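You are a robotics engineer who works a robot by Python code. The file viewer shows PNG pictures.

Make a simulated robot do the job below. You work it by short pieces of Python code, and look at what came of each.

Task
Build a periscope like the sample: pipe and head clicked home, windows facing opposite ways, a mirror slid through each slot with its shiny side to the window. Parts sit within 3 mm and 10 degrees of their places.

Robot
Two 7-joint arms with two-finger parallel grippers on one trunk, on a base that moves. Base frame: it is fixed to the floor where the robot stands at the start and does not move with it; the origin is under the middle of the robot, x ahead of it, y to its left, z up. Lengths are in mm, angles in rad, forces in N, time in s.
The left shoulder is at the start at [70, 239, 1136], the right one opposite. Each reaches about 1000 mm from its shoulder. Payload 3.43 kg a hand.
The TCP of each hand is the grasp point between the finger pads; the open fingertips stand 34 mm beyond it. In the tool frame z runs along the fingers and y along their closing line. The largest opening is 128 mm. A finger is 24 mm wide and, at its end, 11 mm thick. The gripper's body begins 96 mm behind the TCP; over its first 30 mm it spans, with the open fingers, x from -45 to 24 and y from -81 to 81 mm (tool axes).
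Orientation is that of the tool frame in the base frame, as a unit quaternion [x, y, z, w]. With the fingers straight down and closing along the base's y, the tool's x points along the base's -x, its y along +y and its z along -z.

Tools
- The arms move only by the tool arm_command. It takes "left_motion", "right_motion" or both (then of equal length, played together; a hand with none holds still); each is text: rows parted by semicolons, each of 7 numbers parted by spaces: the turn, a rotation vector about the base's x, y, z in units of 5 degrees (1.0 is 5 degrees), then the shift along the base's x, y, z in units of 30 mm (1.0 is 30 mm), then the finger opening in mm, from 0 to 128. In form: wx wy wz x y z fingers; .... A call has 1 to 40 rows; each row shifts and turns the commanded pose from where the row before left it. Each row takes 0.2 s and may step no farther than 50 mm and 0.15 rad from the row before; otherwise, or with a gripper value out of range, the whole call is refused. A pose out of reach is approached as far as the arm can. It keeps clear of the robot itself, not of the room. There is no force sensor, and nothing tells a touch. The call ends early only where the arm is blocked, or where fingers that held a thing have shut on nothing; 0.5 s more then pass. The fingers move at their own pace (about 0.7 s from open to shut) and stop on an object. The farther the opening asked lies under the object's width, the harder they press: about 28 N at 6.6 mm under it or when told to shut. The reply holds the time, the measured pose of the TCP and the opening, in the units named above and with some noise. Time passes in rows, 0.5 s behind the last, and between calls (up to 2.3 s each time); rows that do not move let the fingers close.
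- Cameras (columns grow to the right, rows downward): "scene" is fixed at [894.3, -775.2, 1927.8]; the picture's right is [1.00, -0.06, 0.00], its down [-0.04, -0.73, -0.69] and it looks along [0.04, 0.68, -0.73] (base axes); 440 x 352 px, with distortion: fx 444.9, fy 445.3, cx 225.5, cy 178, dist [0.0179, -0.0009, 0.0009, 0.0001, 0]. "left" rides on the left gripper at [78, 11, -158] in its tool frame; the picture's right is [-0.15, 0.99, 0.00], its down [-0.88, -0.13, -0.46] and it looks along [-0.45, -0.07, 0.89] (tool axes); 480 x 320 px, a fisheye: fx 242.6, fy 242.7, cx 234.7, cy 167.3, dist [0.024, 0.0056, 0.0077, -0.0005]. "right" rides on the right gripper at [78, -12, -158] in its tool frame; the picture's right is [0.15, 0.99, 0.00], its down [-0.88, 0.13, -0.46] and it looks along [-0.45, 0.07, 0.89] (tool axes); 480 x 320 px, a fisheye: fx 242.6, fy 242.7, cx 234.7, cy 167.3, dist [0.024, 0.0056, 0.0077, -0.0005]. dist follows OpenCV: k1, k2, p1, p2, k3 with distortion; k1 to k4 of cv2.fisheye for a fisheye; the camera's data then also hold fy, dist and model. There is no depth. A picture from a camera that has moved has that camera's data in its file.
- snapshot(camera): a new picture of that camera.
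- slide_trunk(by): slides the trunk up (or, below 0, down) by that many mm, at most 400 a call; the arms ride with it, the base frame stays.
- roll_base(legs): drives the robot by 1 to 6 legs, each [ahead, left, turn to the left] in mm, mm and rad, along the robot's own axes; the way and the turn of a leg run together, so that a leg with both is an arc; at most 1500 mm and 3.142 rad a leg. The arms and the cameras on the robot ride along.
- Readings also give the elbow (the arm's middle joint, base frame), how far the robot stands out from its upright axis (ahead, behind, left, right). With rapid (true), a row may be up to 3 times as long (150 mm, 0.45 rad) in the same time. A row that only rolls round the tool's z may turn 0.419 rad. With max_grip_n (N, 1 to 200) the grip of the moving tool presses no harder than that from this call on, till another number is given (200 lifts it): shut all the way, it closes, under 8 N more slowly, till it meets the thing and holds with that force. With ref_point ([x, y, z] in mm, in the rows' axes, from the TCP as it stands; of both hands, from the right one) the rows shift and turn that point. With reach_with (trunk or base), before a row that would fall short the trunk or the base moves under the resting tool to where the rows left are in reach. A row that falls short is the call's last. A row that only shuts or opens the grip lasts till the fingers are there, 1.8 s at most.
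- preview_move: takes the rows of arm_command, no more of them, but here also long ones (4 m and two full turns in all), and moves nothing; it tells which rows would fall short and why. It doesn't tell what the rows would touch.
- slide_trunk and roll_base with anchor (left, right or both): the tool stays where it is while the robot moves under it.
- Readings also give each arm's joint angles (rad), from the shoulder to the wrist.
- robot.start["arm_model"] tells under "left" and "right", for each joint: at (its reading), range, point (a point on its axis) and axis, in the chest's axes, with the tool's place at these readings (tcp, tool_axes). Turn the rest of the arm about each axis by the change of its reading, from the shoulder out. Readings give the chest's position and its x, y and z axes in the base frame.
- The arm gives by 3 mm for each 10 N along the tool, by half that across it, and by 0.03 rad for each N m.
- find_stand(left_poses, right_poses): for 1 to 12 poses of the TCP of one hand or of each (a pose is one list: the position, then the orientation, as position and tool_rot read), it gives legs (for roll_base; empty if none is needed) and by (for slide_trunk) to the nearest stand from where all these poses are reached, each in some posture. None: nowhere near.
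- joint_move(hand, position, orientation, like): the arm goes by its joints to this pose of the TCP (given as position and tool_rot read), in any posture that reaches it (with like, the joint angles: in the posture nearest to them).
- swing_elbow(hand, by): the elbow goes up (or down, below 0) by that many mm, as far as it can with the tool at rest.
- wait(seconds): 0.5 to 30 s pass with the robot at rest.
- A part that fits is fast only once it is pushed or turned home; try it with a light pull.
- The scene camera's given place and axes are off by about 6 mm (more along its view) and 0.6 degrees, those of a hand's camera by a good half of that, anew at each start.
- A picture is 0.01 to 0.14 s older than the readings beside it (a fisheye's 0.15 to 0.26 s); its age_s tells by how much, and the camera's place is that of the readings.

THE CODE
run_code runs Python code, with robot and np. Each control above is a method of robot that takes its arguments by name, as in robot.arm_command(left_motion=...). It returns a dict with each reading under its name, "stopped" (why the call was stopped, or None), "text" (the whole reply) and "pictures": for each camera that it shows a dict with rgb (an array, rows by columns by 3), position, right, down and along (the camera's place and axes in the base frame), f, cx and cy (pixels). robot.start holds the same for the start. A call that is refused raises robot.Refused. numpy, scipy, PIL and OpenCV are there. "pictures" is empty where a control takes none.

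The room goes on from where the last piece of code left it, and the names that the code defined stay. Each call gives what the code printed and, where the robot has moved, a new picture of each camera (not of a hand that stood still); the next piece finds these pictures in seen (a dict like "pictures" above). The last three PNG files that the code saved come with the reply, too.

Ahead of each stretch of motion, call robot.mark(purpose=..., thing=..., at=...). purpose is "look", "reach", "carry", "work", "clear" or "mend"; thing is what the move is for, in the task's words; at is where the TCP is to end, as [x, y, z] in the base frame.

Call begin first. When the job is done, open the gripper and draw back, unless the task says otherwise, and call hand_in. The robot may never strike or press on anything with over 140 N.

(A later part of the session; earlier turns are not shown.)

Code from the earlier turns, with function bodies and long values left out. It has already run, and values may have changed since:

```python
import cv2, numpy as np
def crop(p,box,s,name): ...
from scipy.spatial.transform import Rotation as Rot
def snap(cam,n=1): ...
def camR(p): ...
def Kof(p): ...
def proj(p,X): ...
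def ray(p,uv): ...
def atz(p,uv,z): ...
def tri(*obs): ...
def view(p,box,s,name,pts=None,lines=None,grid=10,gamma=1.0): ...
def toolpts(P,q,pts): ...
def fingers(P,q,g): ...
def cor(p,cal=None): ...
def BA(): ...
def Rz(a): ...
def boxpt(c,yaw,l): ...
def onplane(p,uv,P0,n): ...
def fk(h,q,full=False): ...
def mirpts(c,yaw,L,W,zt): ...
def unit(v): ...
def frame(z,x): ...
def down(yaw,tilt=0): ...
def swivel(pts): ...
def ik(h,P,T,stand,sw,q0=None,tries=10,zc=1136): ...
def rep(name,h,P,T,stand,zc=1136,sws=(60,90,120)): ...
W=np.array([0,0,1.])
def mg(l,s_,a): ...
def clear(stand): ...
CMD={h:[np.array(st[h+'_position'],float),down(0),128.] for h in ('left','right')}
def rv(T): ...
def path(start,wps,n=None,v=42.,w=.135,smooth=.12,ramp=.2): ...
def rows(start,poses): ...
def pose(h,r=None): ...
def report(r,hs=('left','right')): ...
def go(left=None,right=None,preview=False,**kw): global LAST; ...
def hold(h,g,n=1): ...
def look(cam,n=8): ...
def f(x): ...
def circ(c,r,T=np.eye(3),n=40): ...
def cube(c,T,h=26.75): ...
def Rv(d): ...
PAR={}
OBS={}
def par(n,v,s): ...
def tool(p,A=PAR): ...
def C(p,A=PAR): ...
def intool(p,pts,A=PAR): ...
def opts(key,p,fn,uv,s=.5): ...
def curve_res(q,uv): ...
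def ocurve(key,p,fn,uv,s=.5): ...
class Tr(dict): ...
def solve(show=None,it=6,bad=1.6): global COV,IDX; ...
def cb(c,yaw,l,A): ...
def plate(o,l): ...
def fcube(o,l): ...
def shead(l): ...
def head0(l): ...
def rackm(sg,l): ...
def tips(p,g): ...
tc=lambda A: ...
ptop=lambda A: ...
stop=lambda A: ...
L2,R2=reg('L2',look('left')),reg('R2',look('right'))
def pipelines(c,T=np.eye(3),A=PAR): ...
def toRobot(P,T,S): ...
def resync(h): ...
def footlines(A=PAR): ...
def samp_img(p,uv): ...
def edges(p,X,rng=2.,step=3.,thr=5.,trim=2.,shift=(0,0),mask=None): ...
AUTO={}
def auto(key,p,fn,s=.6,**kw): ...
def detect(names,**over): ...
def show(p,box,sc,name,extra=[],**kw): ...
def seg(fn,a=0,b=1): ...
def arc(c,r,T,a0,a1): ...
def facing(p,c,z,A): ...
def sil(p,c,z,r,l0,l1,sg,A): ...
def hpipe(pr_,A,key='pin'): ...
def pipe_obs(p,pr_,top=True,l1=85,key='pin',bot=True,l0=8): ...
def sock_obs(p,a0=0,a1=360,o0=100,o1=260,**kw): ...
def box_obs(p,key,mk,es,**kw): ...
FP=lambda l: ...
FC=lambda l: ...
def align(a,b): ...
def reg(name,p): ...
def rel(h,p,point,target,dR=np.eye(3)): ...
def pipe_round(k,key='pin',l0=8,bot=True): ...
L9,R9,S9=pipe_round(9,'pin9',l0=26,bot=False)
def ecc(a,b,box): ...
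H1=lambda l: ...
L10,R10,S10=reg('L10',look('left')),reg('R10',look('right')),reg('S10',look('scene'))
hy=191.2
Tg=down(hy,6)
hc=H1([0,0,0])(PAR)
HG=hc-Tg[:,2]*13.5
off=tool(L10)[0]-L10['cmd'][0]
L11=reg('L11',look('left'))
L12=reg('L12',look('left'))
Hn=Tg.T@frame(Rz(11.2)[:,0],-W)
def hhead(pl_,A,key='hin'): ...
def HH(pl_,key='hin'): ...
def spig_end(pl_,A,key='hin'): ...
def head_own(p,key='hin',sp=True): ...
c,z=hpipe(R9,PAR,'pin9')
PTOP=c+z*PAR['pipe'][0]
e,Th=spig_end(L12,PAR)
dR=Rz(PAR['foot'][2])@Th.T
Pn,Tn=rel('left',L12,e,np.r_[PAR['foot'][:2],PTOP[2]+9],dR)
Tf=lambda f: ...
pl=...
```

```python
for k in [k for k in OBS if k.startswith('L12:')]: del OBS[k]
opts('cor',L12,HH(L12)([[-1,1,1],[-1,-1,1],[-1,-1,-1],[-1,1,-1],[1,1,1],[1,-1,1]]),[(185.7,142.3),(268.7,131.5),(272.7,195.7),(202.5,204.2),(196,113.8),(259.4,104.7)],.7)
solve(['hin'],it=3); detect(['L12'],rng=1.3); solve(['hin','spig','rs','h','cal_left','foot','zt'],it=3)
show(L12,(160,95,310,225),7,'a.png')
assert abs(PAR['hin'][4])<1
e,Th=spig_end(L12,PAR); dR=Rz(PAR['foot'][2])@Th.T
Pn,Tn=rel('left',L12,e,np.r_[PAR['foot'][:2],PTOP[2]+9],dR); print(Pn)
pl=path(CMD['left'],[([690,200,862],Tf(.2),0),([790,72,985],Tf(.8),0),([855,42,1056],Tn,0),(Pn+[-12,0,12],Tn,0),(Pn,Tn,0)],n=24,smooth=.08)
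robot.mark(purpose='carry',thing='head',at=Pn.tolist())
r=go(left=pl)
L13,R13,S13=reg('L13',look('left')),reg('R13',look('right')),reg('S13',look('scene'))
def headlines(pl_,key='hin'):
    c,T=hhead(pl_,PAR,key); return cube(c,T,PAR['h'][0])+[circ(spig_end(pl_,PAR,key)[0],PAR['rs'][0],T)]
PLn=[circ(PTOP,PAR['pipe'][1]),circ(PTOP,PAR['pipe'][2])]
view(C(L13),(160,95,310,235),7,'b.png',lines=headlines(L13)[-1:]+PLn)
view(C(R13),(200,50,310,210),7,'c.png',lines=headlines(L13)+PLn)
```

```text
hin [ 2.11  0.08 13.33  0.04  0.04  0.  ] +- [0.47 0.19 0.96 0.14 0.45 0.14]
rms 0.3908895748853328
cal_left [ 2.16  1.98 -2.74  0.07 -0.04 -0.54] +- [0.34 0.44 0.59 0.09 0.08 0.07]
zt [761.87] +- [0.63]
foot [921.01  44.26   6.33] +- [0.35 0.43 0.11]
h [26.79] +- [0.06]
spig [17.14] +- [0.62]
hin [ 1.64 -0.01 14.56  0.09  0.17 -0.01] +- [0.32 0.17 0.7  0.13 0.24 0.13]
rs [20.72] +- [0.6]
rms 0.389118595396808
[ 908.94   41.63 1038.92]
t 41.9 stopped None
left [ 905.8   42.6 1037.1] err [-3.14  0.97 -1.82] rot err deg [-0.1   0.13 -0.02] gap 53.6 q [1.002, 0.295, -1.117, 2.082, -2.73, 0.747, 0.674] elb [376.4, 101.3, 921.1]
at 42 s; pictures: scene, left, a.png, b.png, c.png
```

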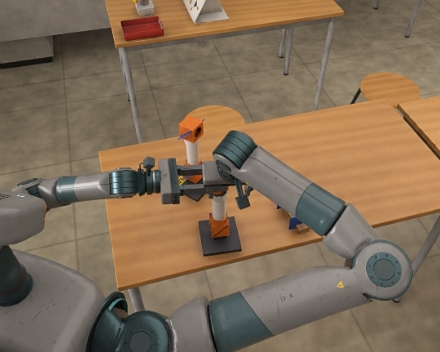

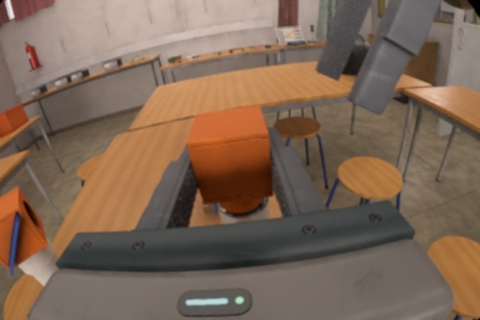

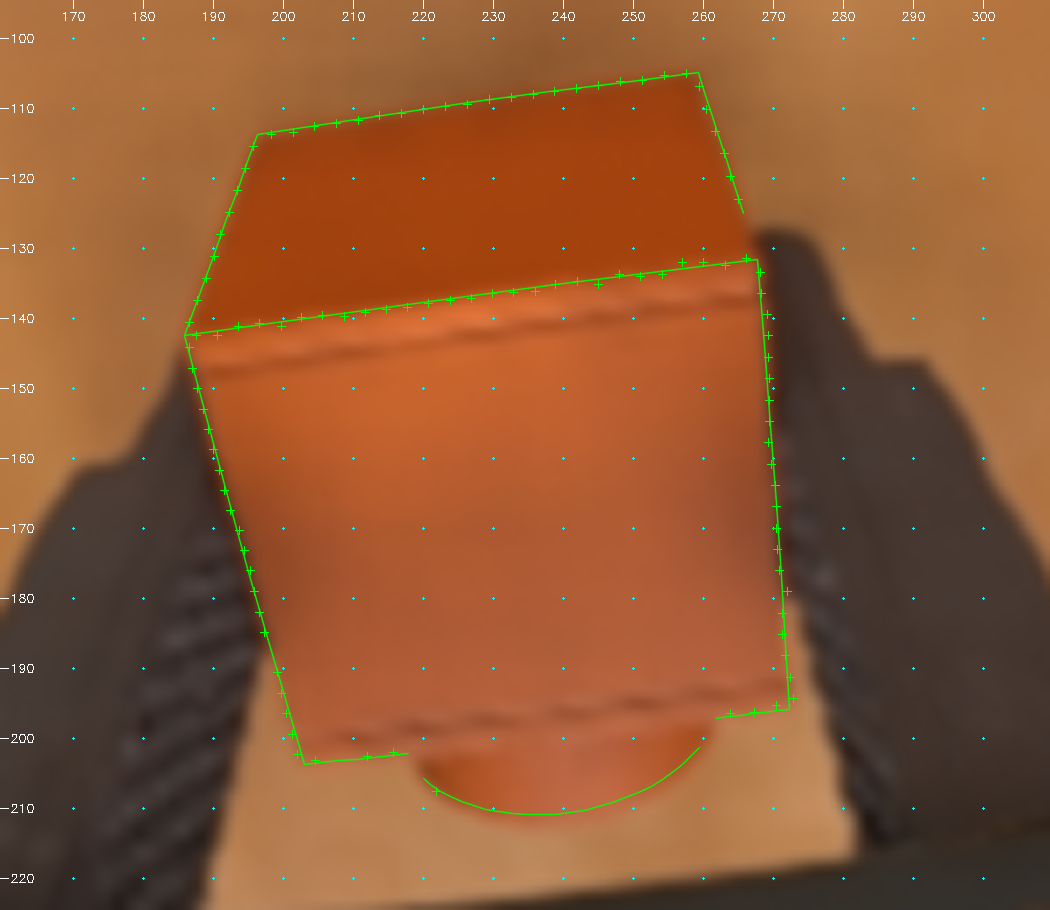

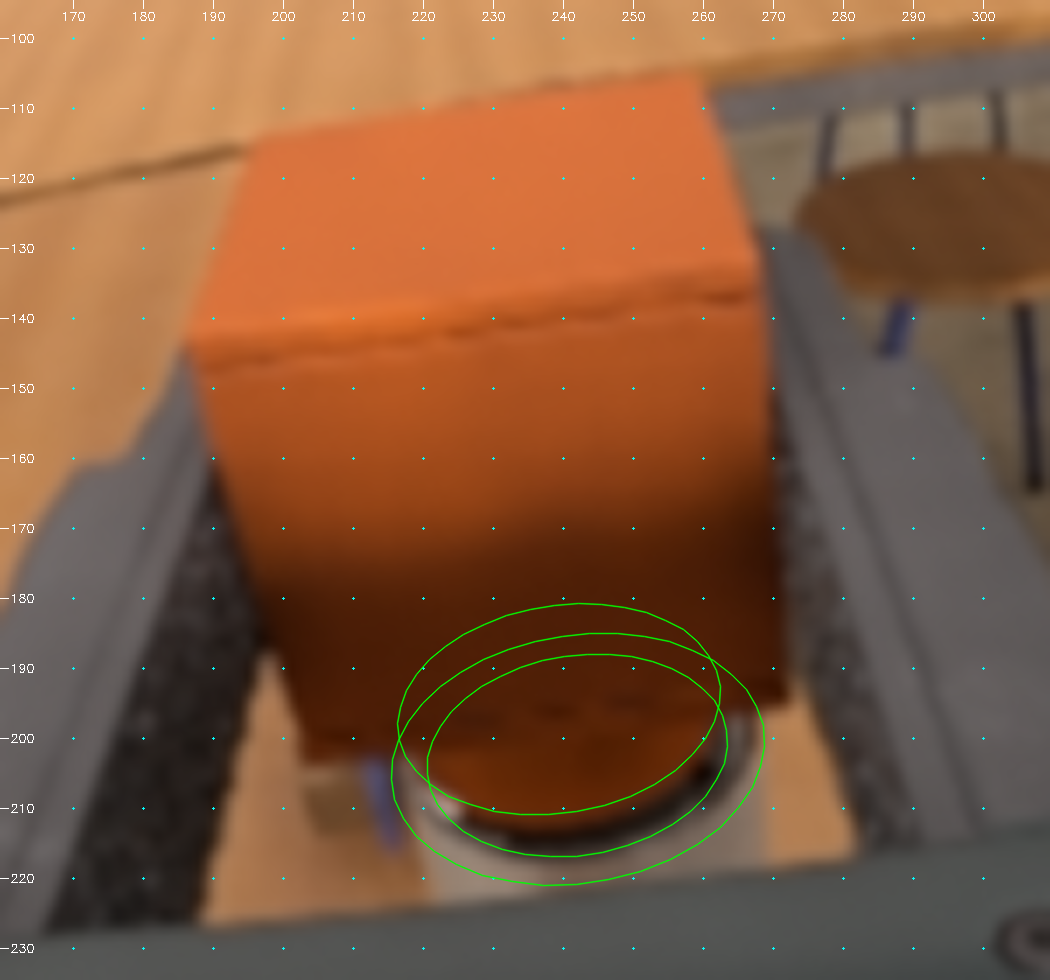

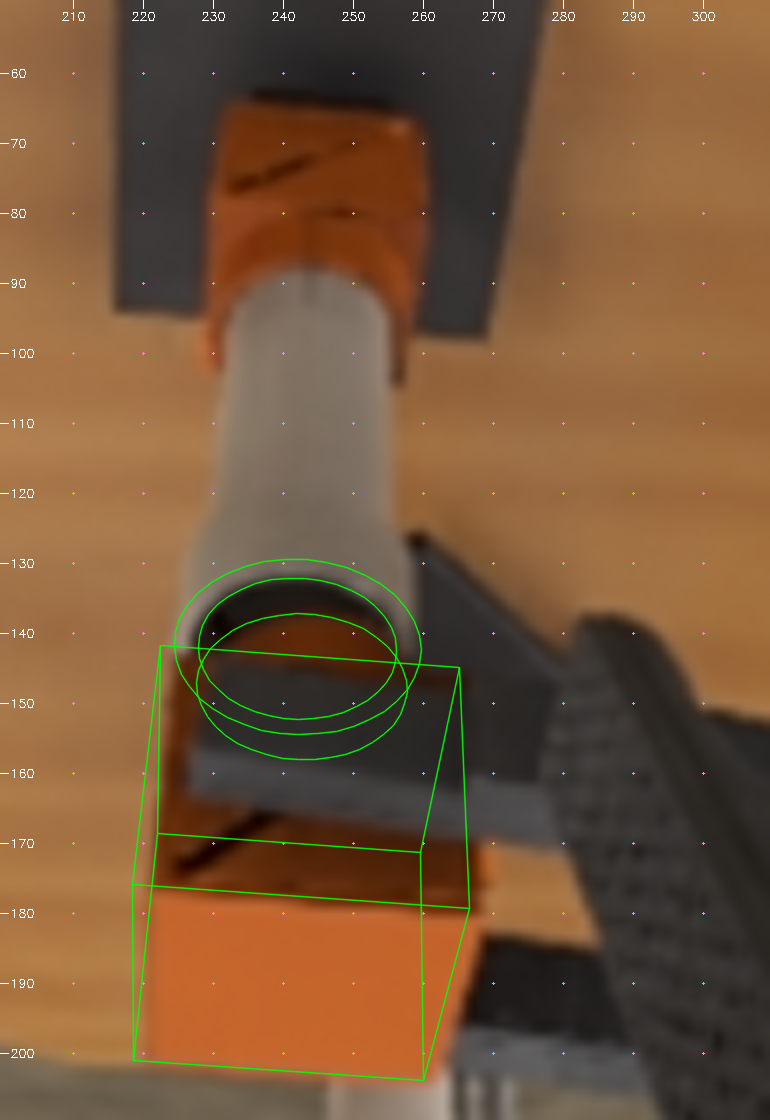

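```python
par('ptop',PTOP,5); par('rs',19.9,.3)
def lnk(A):
    c,z=hpipe(R9,A,'pin9'); return (A['ptop']-c-z*A['pipe'][0])/[.5,.5,.2]
OBS['link']=lnk
def ptop_obs(p,ai,ao=None,sl=None,**kw):
    auto('pti',p,lambda A:arc(A['ptop'],A['pipe'][2],facing(p,A['ptop'],W,A),*ai),**kw)
    if ao: auto('pto',p,lambda A:arc(A['ptop'],A['pipe'][1],facing(p,A['ptop'],W,A),*ao),**kw)
    if sl:
        for sg in (-1,1): auto('pts%d'%sg,p,lambda A,sg=sg:sil(p,A['ptop'],unit(A['ptop']-stop(A)),A['pipe'][3],*sl,sg,A),**kw)
def foot_far(p):
    box_obs(p,'fp',FP,[([-1,1,1],[1,1,1],0,.2),([-1,1,1],[1,1,1],.8,1),([-1,1,1],[-1,-1,1]),([1,1,1],[1,-1,1]),([-1,-1,0],[1,-1,0])])
    box_obs(p,'fc',FC,[([-1,-1,-1],[1,-1,-1]),([1,-1,-1],[1,-1,1]),([-1,-1,-1],[-1,-1,1]),([-1,-1,1],[-1,1,1],0,.6),([1,-1,1],[1,1,1],0,.6)])
def head_side(p,pl_,key='hin',sp=True):
    box_obs(p,'hh',HH(pl_,key),[([1,-1,1],[-1,-1,1]),([1,-1,1],[1,1,1]),([-1,-1,1],[-1,1,1],.15,1),([1,1,1],[-1,1,1])])
    if sp: auto('sp',p,lambda A:arc(spig_end(pl_,A,key)[0],A['rs'][0],spig_end(pl_,A,key)[1],220,320),step=2)
ptop_obs(R10,(0,360),None,(-95,-35)); foot_far(R10)
ptop_obs(R13,(-75,75),None,(-95,-35)); foot_far(R13); head_side(R13,L13)
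opts('hc',R13,HH(L13)([[1,-1,1],[-1,-1,1],[-1,1,1]]),[(220.3,176.5),(268.8,180.3),(261.7,204.3)],.8)
head_own(L13); ptop_obs(L13,(-60,60))
ocurve('sp0',L13,lambda A:arc(spig_end(L13,A)[0],A['rs'][0],spig_end(L13,A)[1],90,270),[(237,212.6),(250,209.6),(225,210)],.5)
solve([],it=2)
detect(['R10','R13','L13'],rng=1.6); solve([],it=2); detect(['R10','R13','L13','L12'],rng=1.2); solve(['hin','spig','rs','h','ptop','foot','n_L13'],it=3)
e,Th=spig_end(L13,PAR); print('spigot - mouth',e-PAR['ptop'],'rot',np.degrees(rv(Th@Rz(PAR['foot'][2]).T)))
show(L13,(160,95,310,235),7,'b.png'); show(R13,(200,30,310,210),6,'c.png')
```

```text
rms 0.3961599555029203
  bad L13:sp0 [2.07 1.66 1.26]
rms 0.39845643427597777
foot [921.3   44.16   6.34] +- [0.31 0.4  0.11]
h [26.76] +- [0.05]
spig [18.94] +- [0.34]
hin [ 1.96  0.07 13.32  0.09  0.21 -0.08] +- [0.28 0.16 0.54 0.12 0.18 0.11]
rs [20.23] +- [0.26]
n_L13 [-1.3  -0.03  0.81 -0.    0.01 -0.01] +- [0.54 0.53 0.53 0.09 0.09 0.09]
ptop [921.53  43.85 984.18] +- [0.38 0.53 0.54]
rms 0.39221452958845926
spigot - mouth [-3.8   0.58  8.89] rot [-0.1  -0.05  0.26]
at 42 s; pictures: b.png, c.png
```

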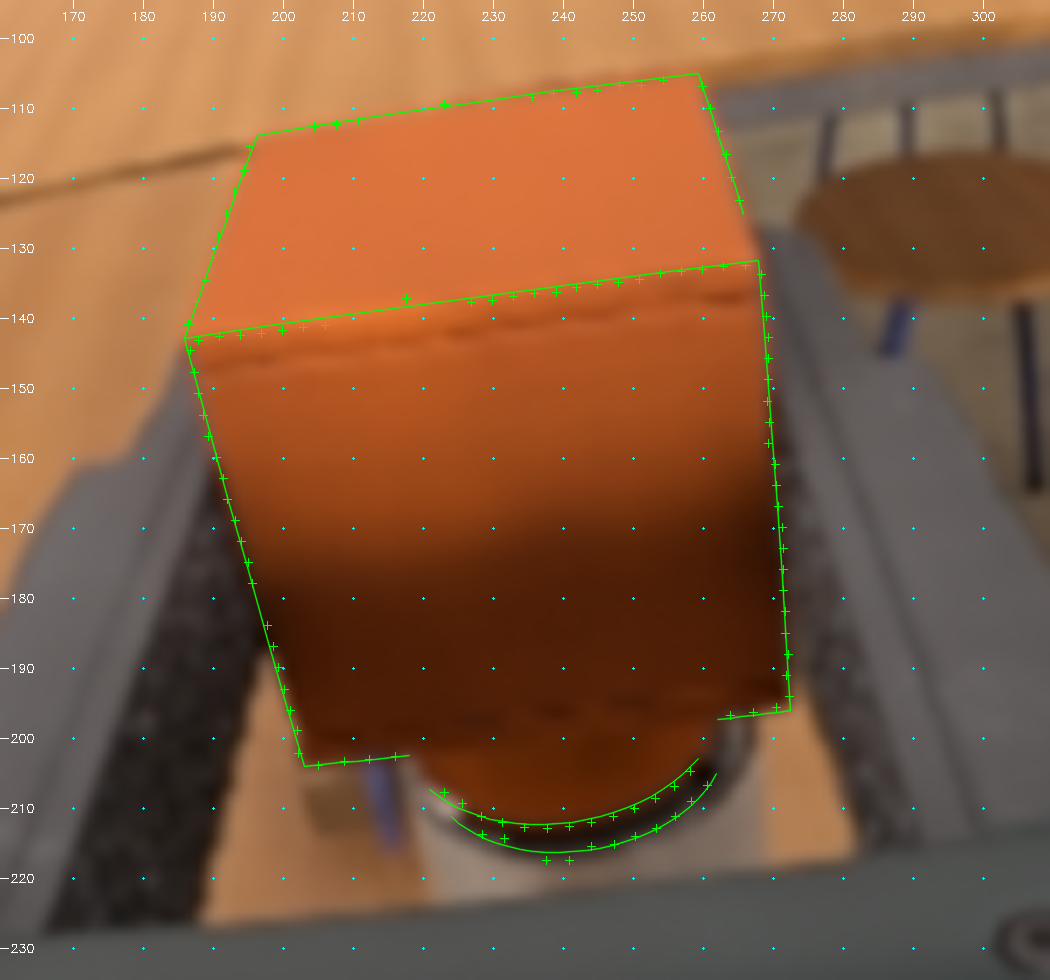

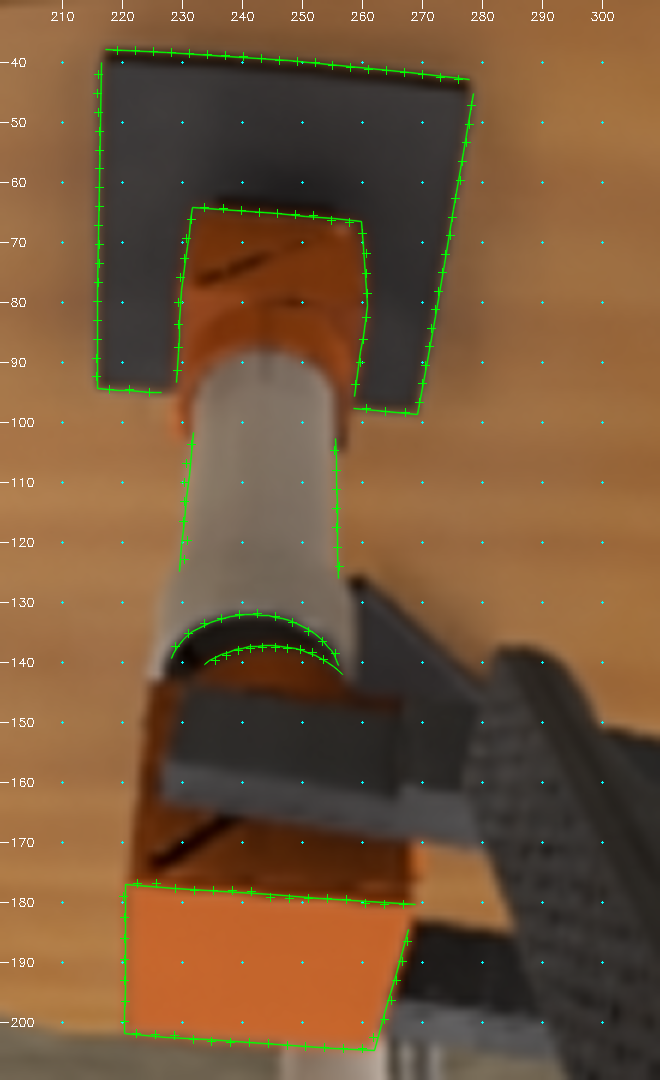

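```python
Pn,Tn=rel('left',L13,e,PAR['ptop']+[0,0,2])
robot.mark(purpose='carry',thing='head',at=Pn.tolist())
r=go(left=path(CMD['left'],[(Pn,Tn,0)],n=3))
def head_round(k,key='hin',sp=True,rim=True):
    Lp,Rp=reg('L%s'%k,look('left')),reg('R%s'%k,look('right'))
    head_own(Lp,key,sp); foot_far(Rp); head_side(Rp,Lp,key,sp); ptop_obs(Rp,(-70,70),None,(-95,-35))
    if not rim: del AUTO[Rp['name']+':pti']
    for sg in (-1,1): auto('ss%d'%sg,Lp,lambda A,sg=sg:sil(Lp,A['ptop'],W,A['pipe'][1],-20,-3,sg,A))
    ns=[Lp['name'],Rp['name']]
    detect(ns,rng=2.2); solve([],it=2); detect(ns,rng=1.2); solve([key,'ptop'],it=2)
    e,Th=spig_end(Lp,PAR,key); print('spigot - mouth',e-PAR['ptop'],'rot',np.degrees(rv(Th@Rz(PAR['foot'][2]).T)),'tool-cmd',tool(Lp)[0]-Lp['cmd'][0])
    show(Lp,(160,95,310,235),6,'a.png'); show(Rp,(200,30,310,210),6,'b.png',gamma=.7)
    return Lp,Rp
L14,R14=head_round(14)
view(L14,(200,180,285,230),12,'c.png',gamma=.6)
```

```text
t 42.9 stopped None
left [ 911.3   42.3 1030. ] err [-1.44  1.26 -2.03] rot err deg [-0.1   0.13 -0.02] gap 53.6 q [0.962, 0.269, -1.084, 2.066, -2.712, 0.754, 0.609] elb [382.1, 86.5, 909.6]
rms 0.40332437050766007
  bad L14:ss-1 [2.03 1.85]
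hin [ 2.1   0.08 13.2   0.09  0.45 -0.12] +- [0.26 0.16 0.47 0.12 0.15 0.1 ]
ptop [921.78  43.52 984.21] +- [0.35 0.43 0.48]
rms 0.3984222737868364
spigot - mouth [1.59 0.1  2.79] rot [-0.17 -0.29  0.21] tool-cmd [-2.88  1.29  0.34]
at 43 s; pictures: scene, left, a.png, b.png, c.png
```

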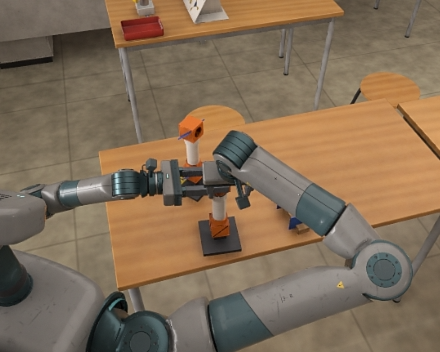

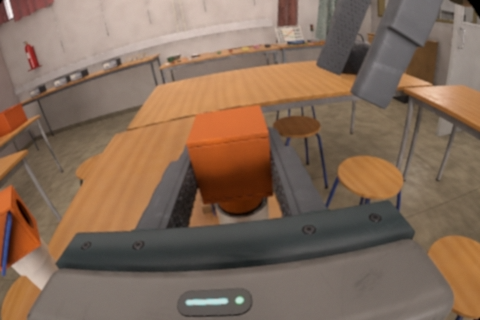

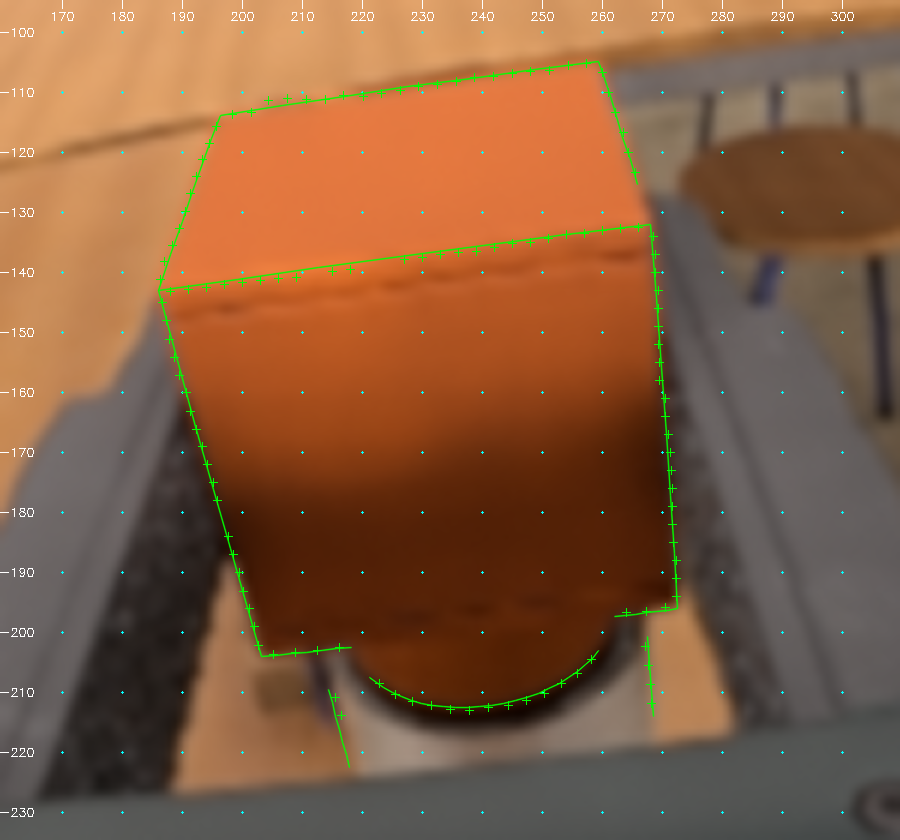

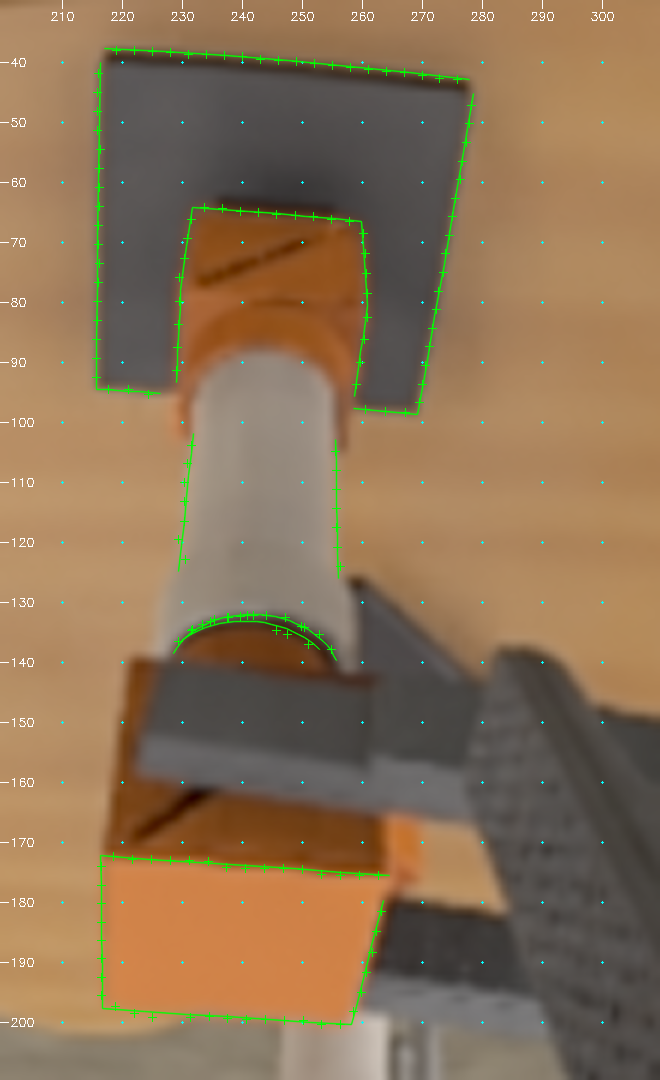

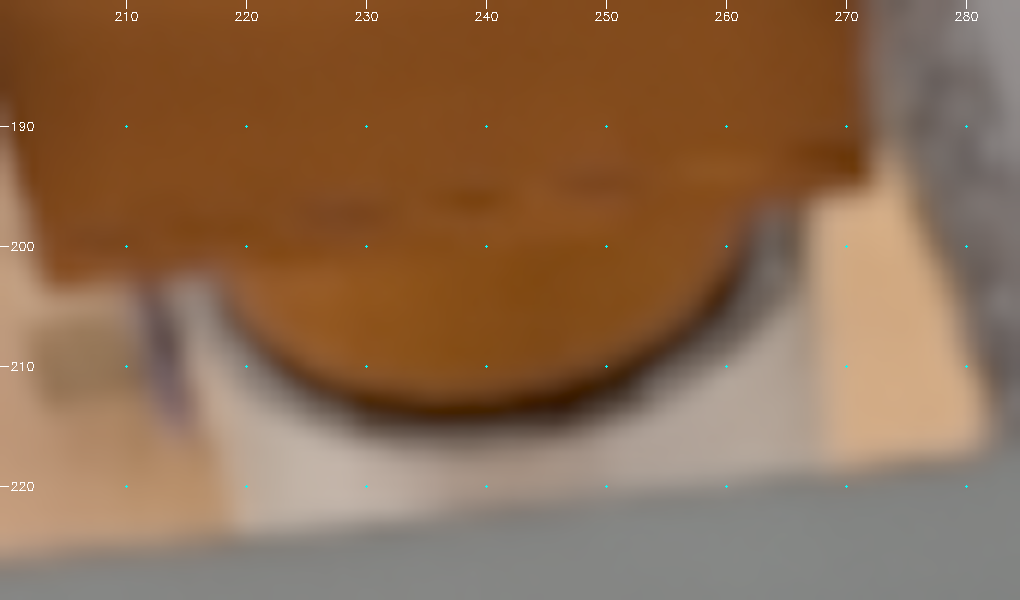

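```python
P,T=CMD['left'][:2]; d=np.array([-1.35,-.3,0])
robot.mark(purpose='work',thing='head',at=(P+d+[0,0,-9]).tolist())
r=go(left=[(P+d*f+[0,0,dz],T,0) for f,dz in [(.8,-.5),(1,-1.5),(1,-3.5),(1,-6),(1,-8)]])
par('hin15',PAR['hin'],[.5,.1,.3,.1,.5,.1])
L15,R15=head_round(15,'hin15',sp=False,rim=True)
view(L15,(200,180,285,230),12,'c.png',gamma=.6)
```

```text
t 44.2 stopped None
left [ 908.6   41.1 1023.5] err [-2.79  0.36 -0.53] rot err deg [-0.02  0.3   0.06] gap 53.6 q [0.944, 0.272, -1.086, 2.066, -2.723, 0.745, 0.602] elb [379.3, 86.0, 904.1]
rms 0.4001453817377546
ptop [921.92  43.26 984.05] +- [0.31 0.37 0.44]
hin15 [ 2.22  0.08 13.18  0.1   0.91 -0.16] +- [0.23 0.09 0.26 0.1  0.23 0.09]
rms 0.3971768307100107
spigot - mouth [ 0.68 -0.17 -4.78] rot [-0.1  -0.61  0.28] tool-cmd [-2.56  1.    0.53]
at 44 s; pictures: scene, left, a.png, b.png, c.png
```

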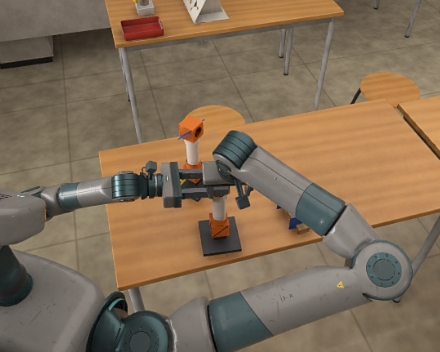

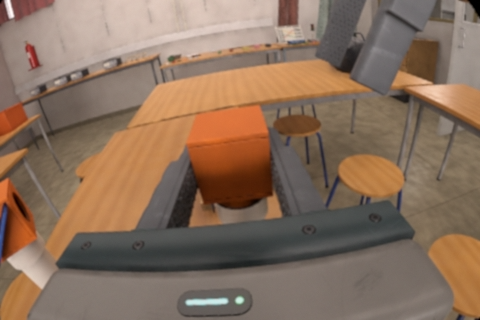

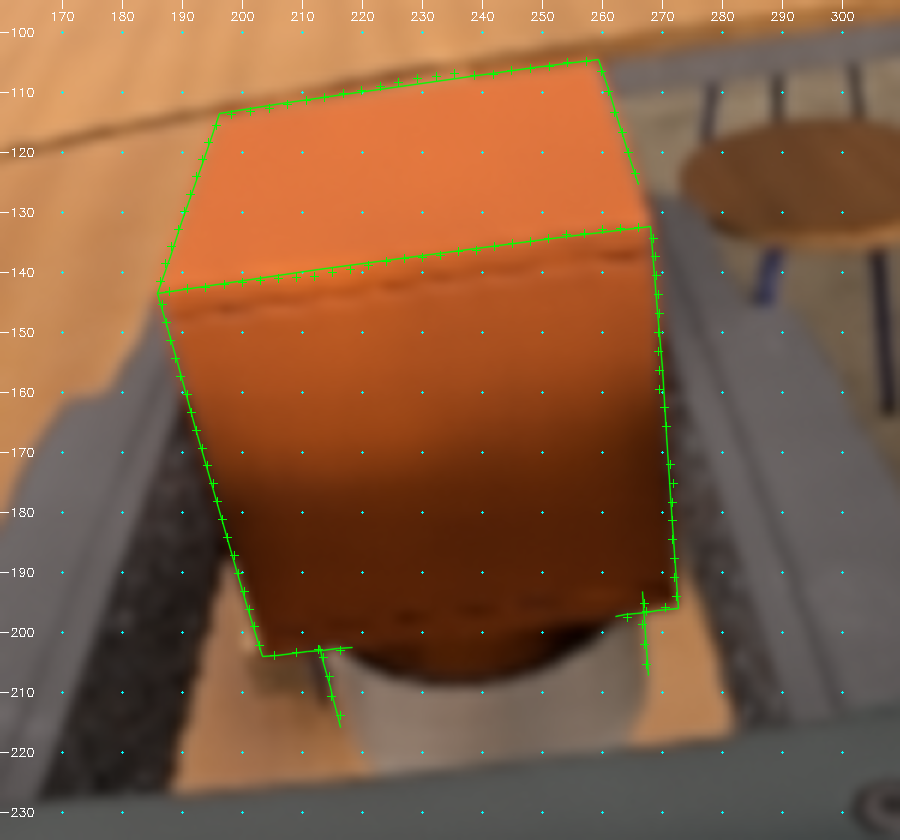

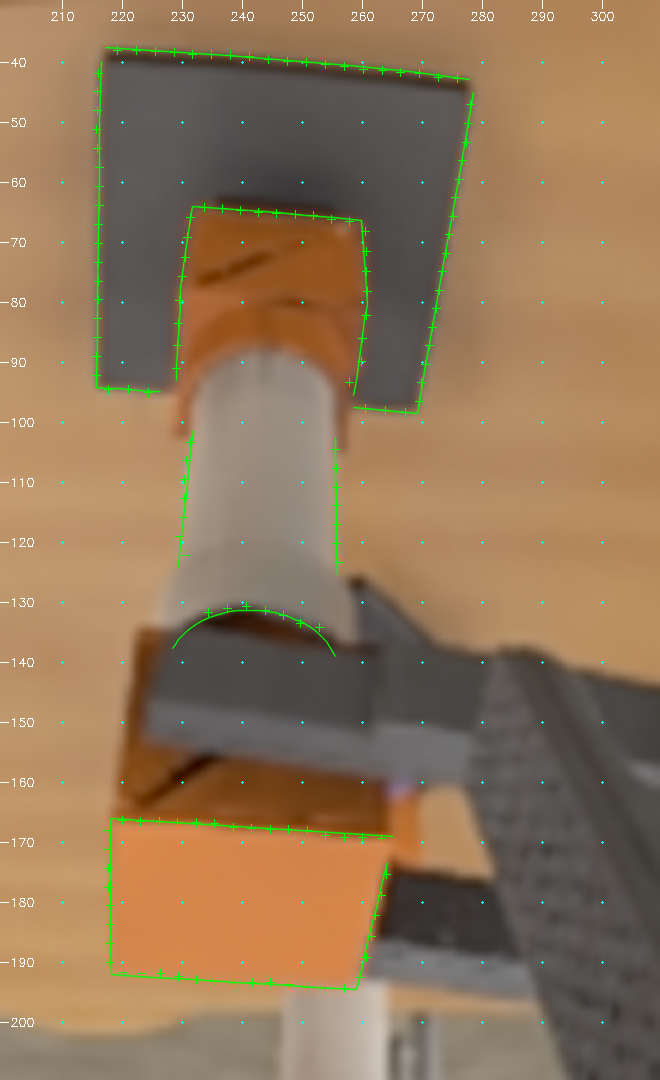

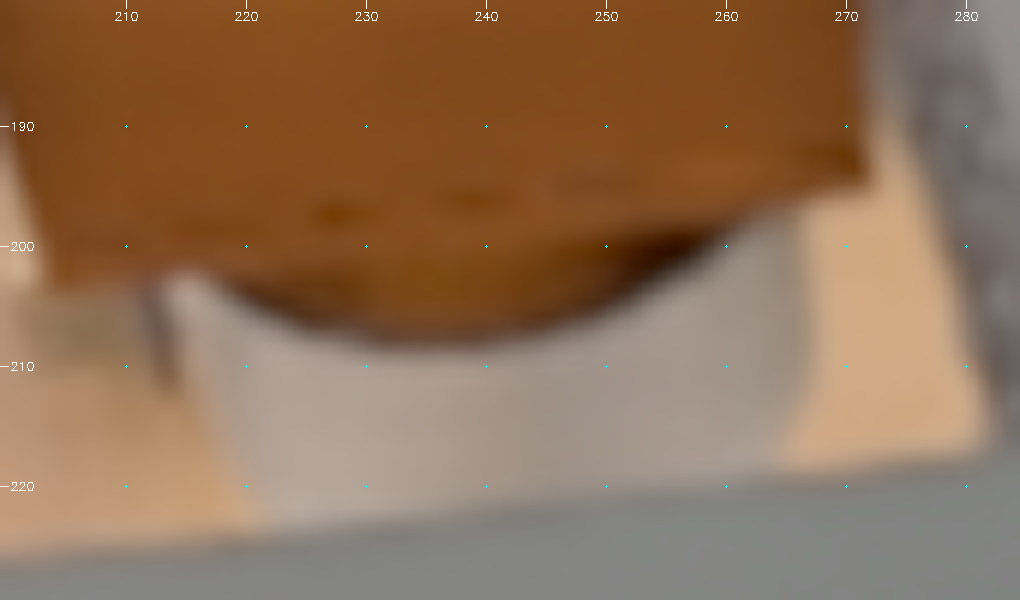

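```python
P,T=CMD['left'][:2]; P15=P.copy()
robot.mark(purpose='work',thing='head',at=[909,42,1010])
r=go(left=[(P+[0,0,dz],T,0) for dz in (-3,-7,-11,-14,-16.5,-18.8,-18.8)])
par('hin16',PAR['hin15'],[2,.1,.5,.1,1,.1])
L16,R16=head_round(16,'hin16',sp=False,rim=False)
print('head top',hhead(L16,PAR,'hin16')[0][2]+PAR['h'][0],'sample top',PAR['zt']+PAR['zh'],PAR['spig'])
view(L16,(200,180,285,230),12,'c.png',gamma=.6)
```

```text
t 45.7 stopped None
left [ 908.8   42.6 1013.1] err [-2.59  1.86  7.87] rot err deg [ 0.24 -0.18 -0.04] gap 53.6 q [0.887, 0.257, -1.047, 2.056, -2.709, 0.74, 0.525] elb [379.7, 71.2, 880.9]
rms 0.3965682356942893
ptop [921.85  43.21 984.21] +- [0.3  0.34 0.42]
hin16 [ 2.24  0.09 13.21  0.1   1.13 -0.16] +- [0.25 0.08 0.33 0.09 0.26 0.09]
rms 0.3939042325309369
spigot - mouth [  1.24  -0.22 -16.53] rot [ 0.21 -1.25  0.19] tool-cmd [-2.6   0.68  7.6 ]
head top 1040.5052984916883 sample top [1039.67] [19.25]
at 46 s; pictures: scene, left, a.png, b.png, c.png
```

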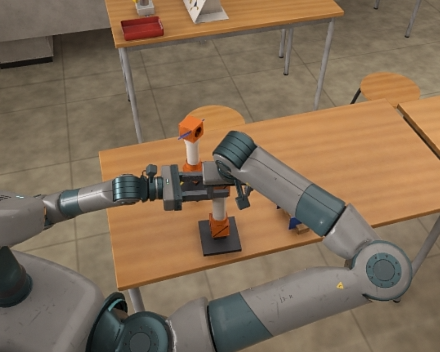

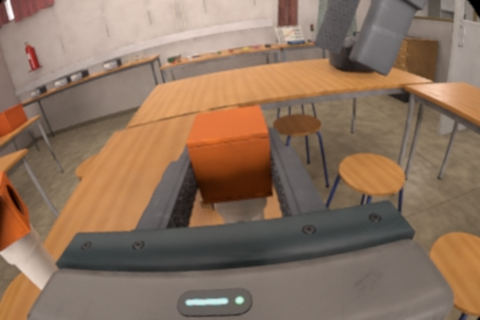

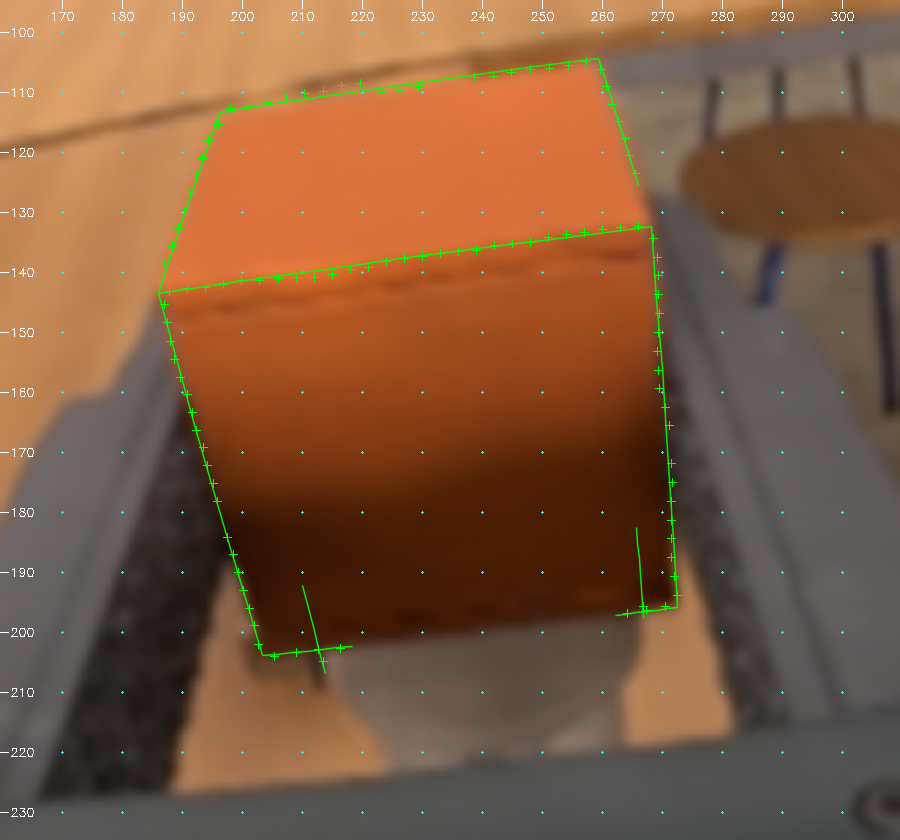

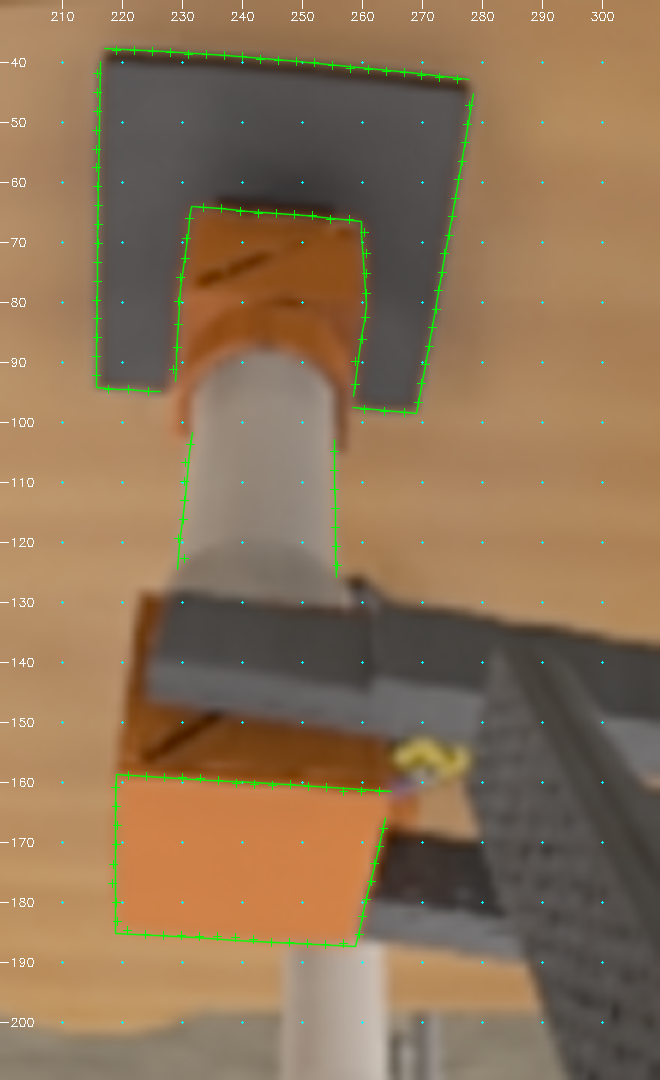

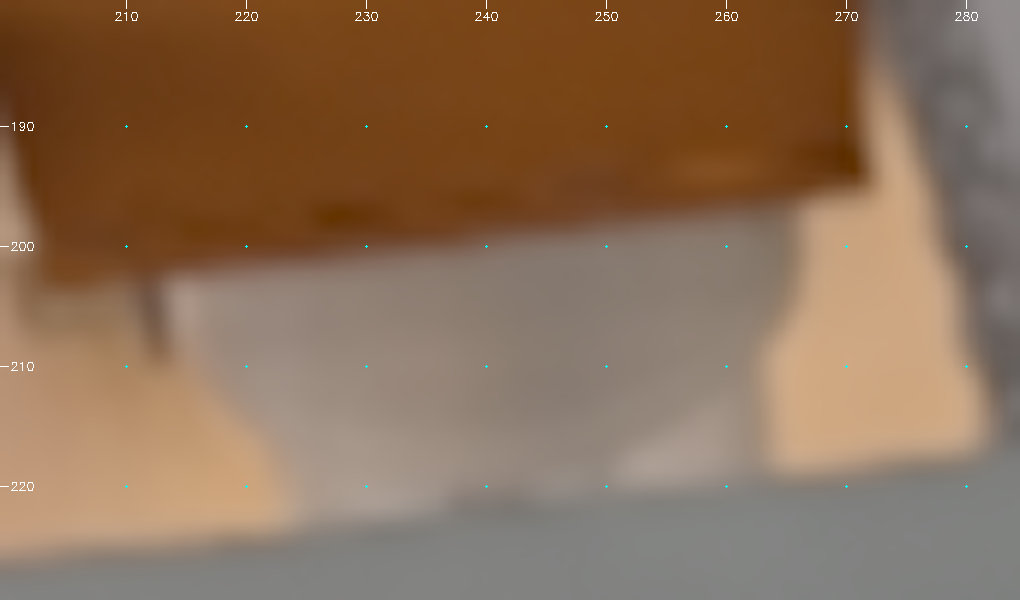

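```python
robot.mark(purpose='work',thing='head',at=[909,42,1014])
r=go(left=[(P15+[0,0,dz],T,0) for dz in (-15,-12,-10.1,-10.1)])
par('hin17',PAR['hin16'],[1,.1,.5,.1,1,.1])
L17,R17=head_round(17,'hin17',sp=False,rim=False)
print('head top',hhead(L17,PAR,'hin17')[0][2]+PAR['h'][0])
print('head in right cam',ecc(R16,R17,(212,150,250,192)),'foot',ecc(R16,R17,(210,55,275,110)))
view(L17,(0,160,90,300),7,'c.png',gamma=.6)
```

```text
t 46.7 stopped None
left [ 909.    42.8 1013.1] err [-2.39  2.06 -0.83] rot err deg [ 0.15 -0.02  0.05] gap 53.6 q [0.887, 0.255, -1.044, 2.059, -2.705, 0.745, 0.524] elb [379.7, 71.2, 880.9]
rms 0.39257556622756307
ptop [921.85  43.36 984.21] +- [0.29 0.31 0.41]
hin17 [ 2.26  0.09 13.15  0.11  1.18 -0.17] +- [0.24 0.08 0.32 0.09 0.26 0.09]
rms 0.39040726165480577
spigot - mouth [  1.49  -0.14 -16.22] rot [ 0.1  -1.18  0.26] tool-cmd [-2.24  0.98 -0.78]
head top 1040.8345501280764
head in right cam [-0.04  0.08] foot [0.21 0.01]
at 47 s; pictures: scene, a.png, b.png, c.png
```

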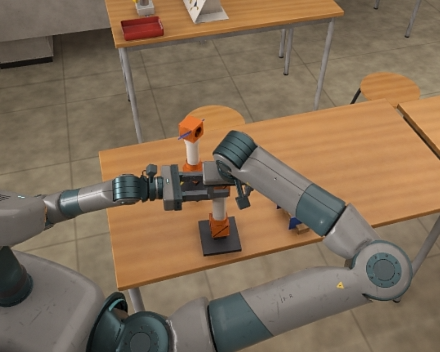

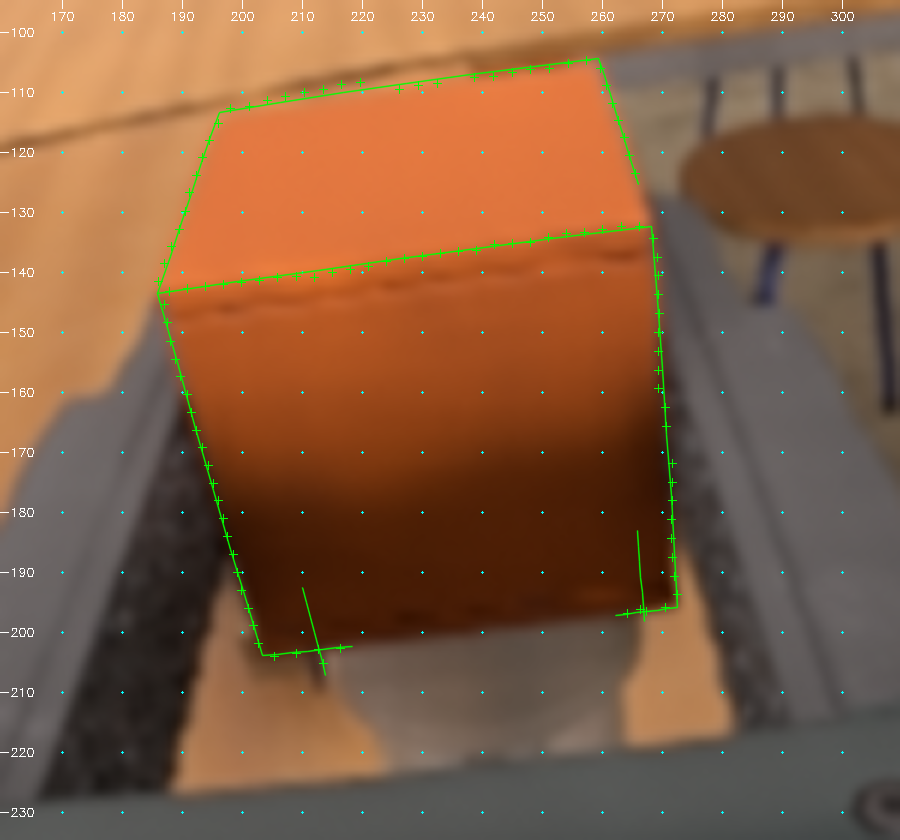

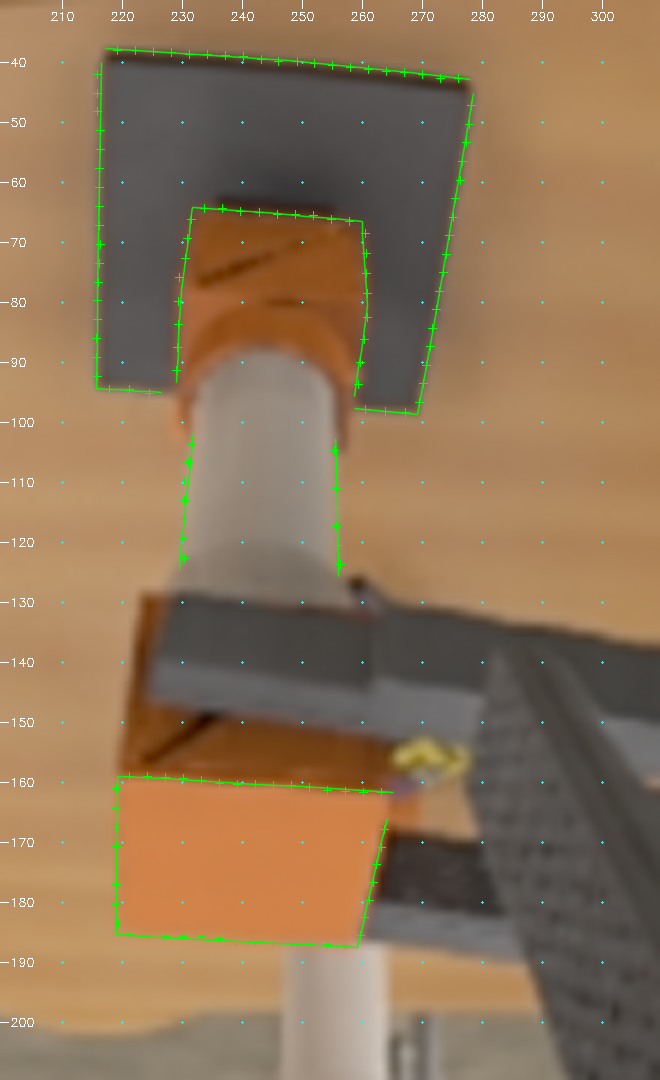

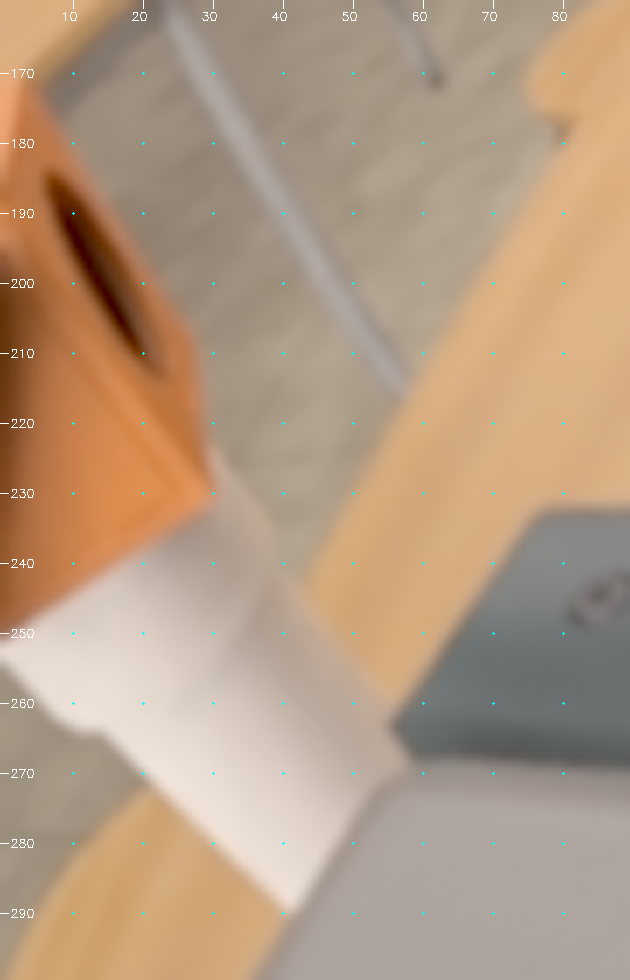

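```python
print('seam',ecc(L13,L17,(195,128,262,152)),ecc(L14,L17,(195,128,262,152)))
def samplines():
    c=shead([0,0,0])(PAR); return cube(c,Rz(PAR['samp'][2]),PAR['h'][0])
view(C(L13),(0,175,70,290),9,'a.png',lines=samplines(),gamma=.7)
view(L13,(0,175,70,290),9,'b.png',gamma=.7)
view(C(R10),(225,140,295,235),10,'c.png',lines=samplines()+cube(fcube('samp',[0,0,0])(PAR),Rz(PAR['samp'][2]),PAR['h'][0]),gamma=.7)
```

```text
seam [-0.84 -0.06] [-1.    0.03]
at 47 s; pictures: a.png, b.png, c.png
```

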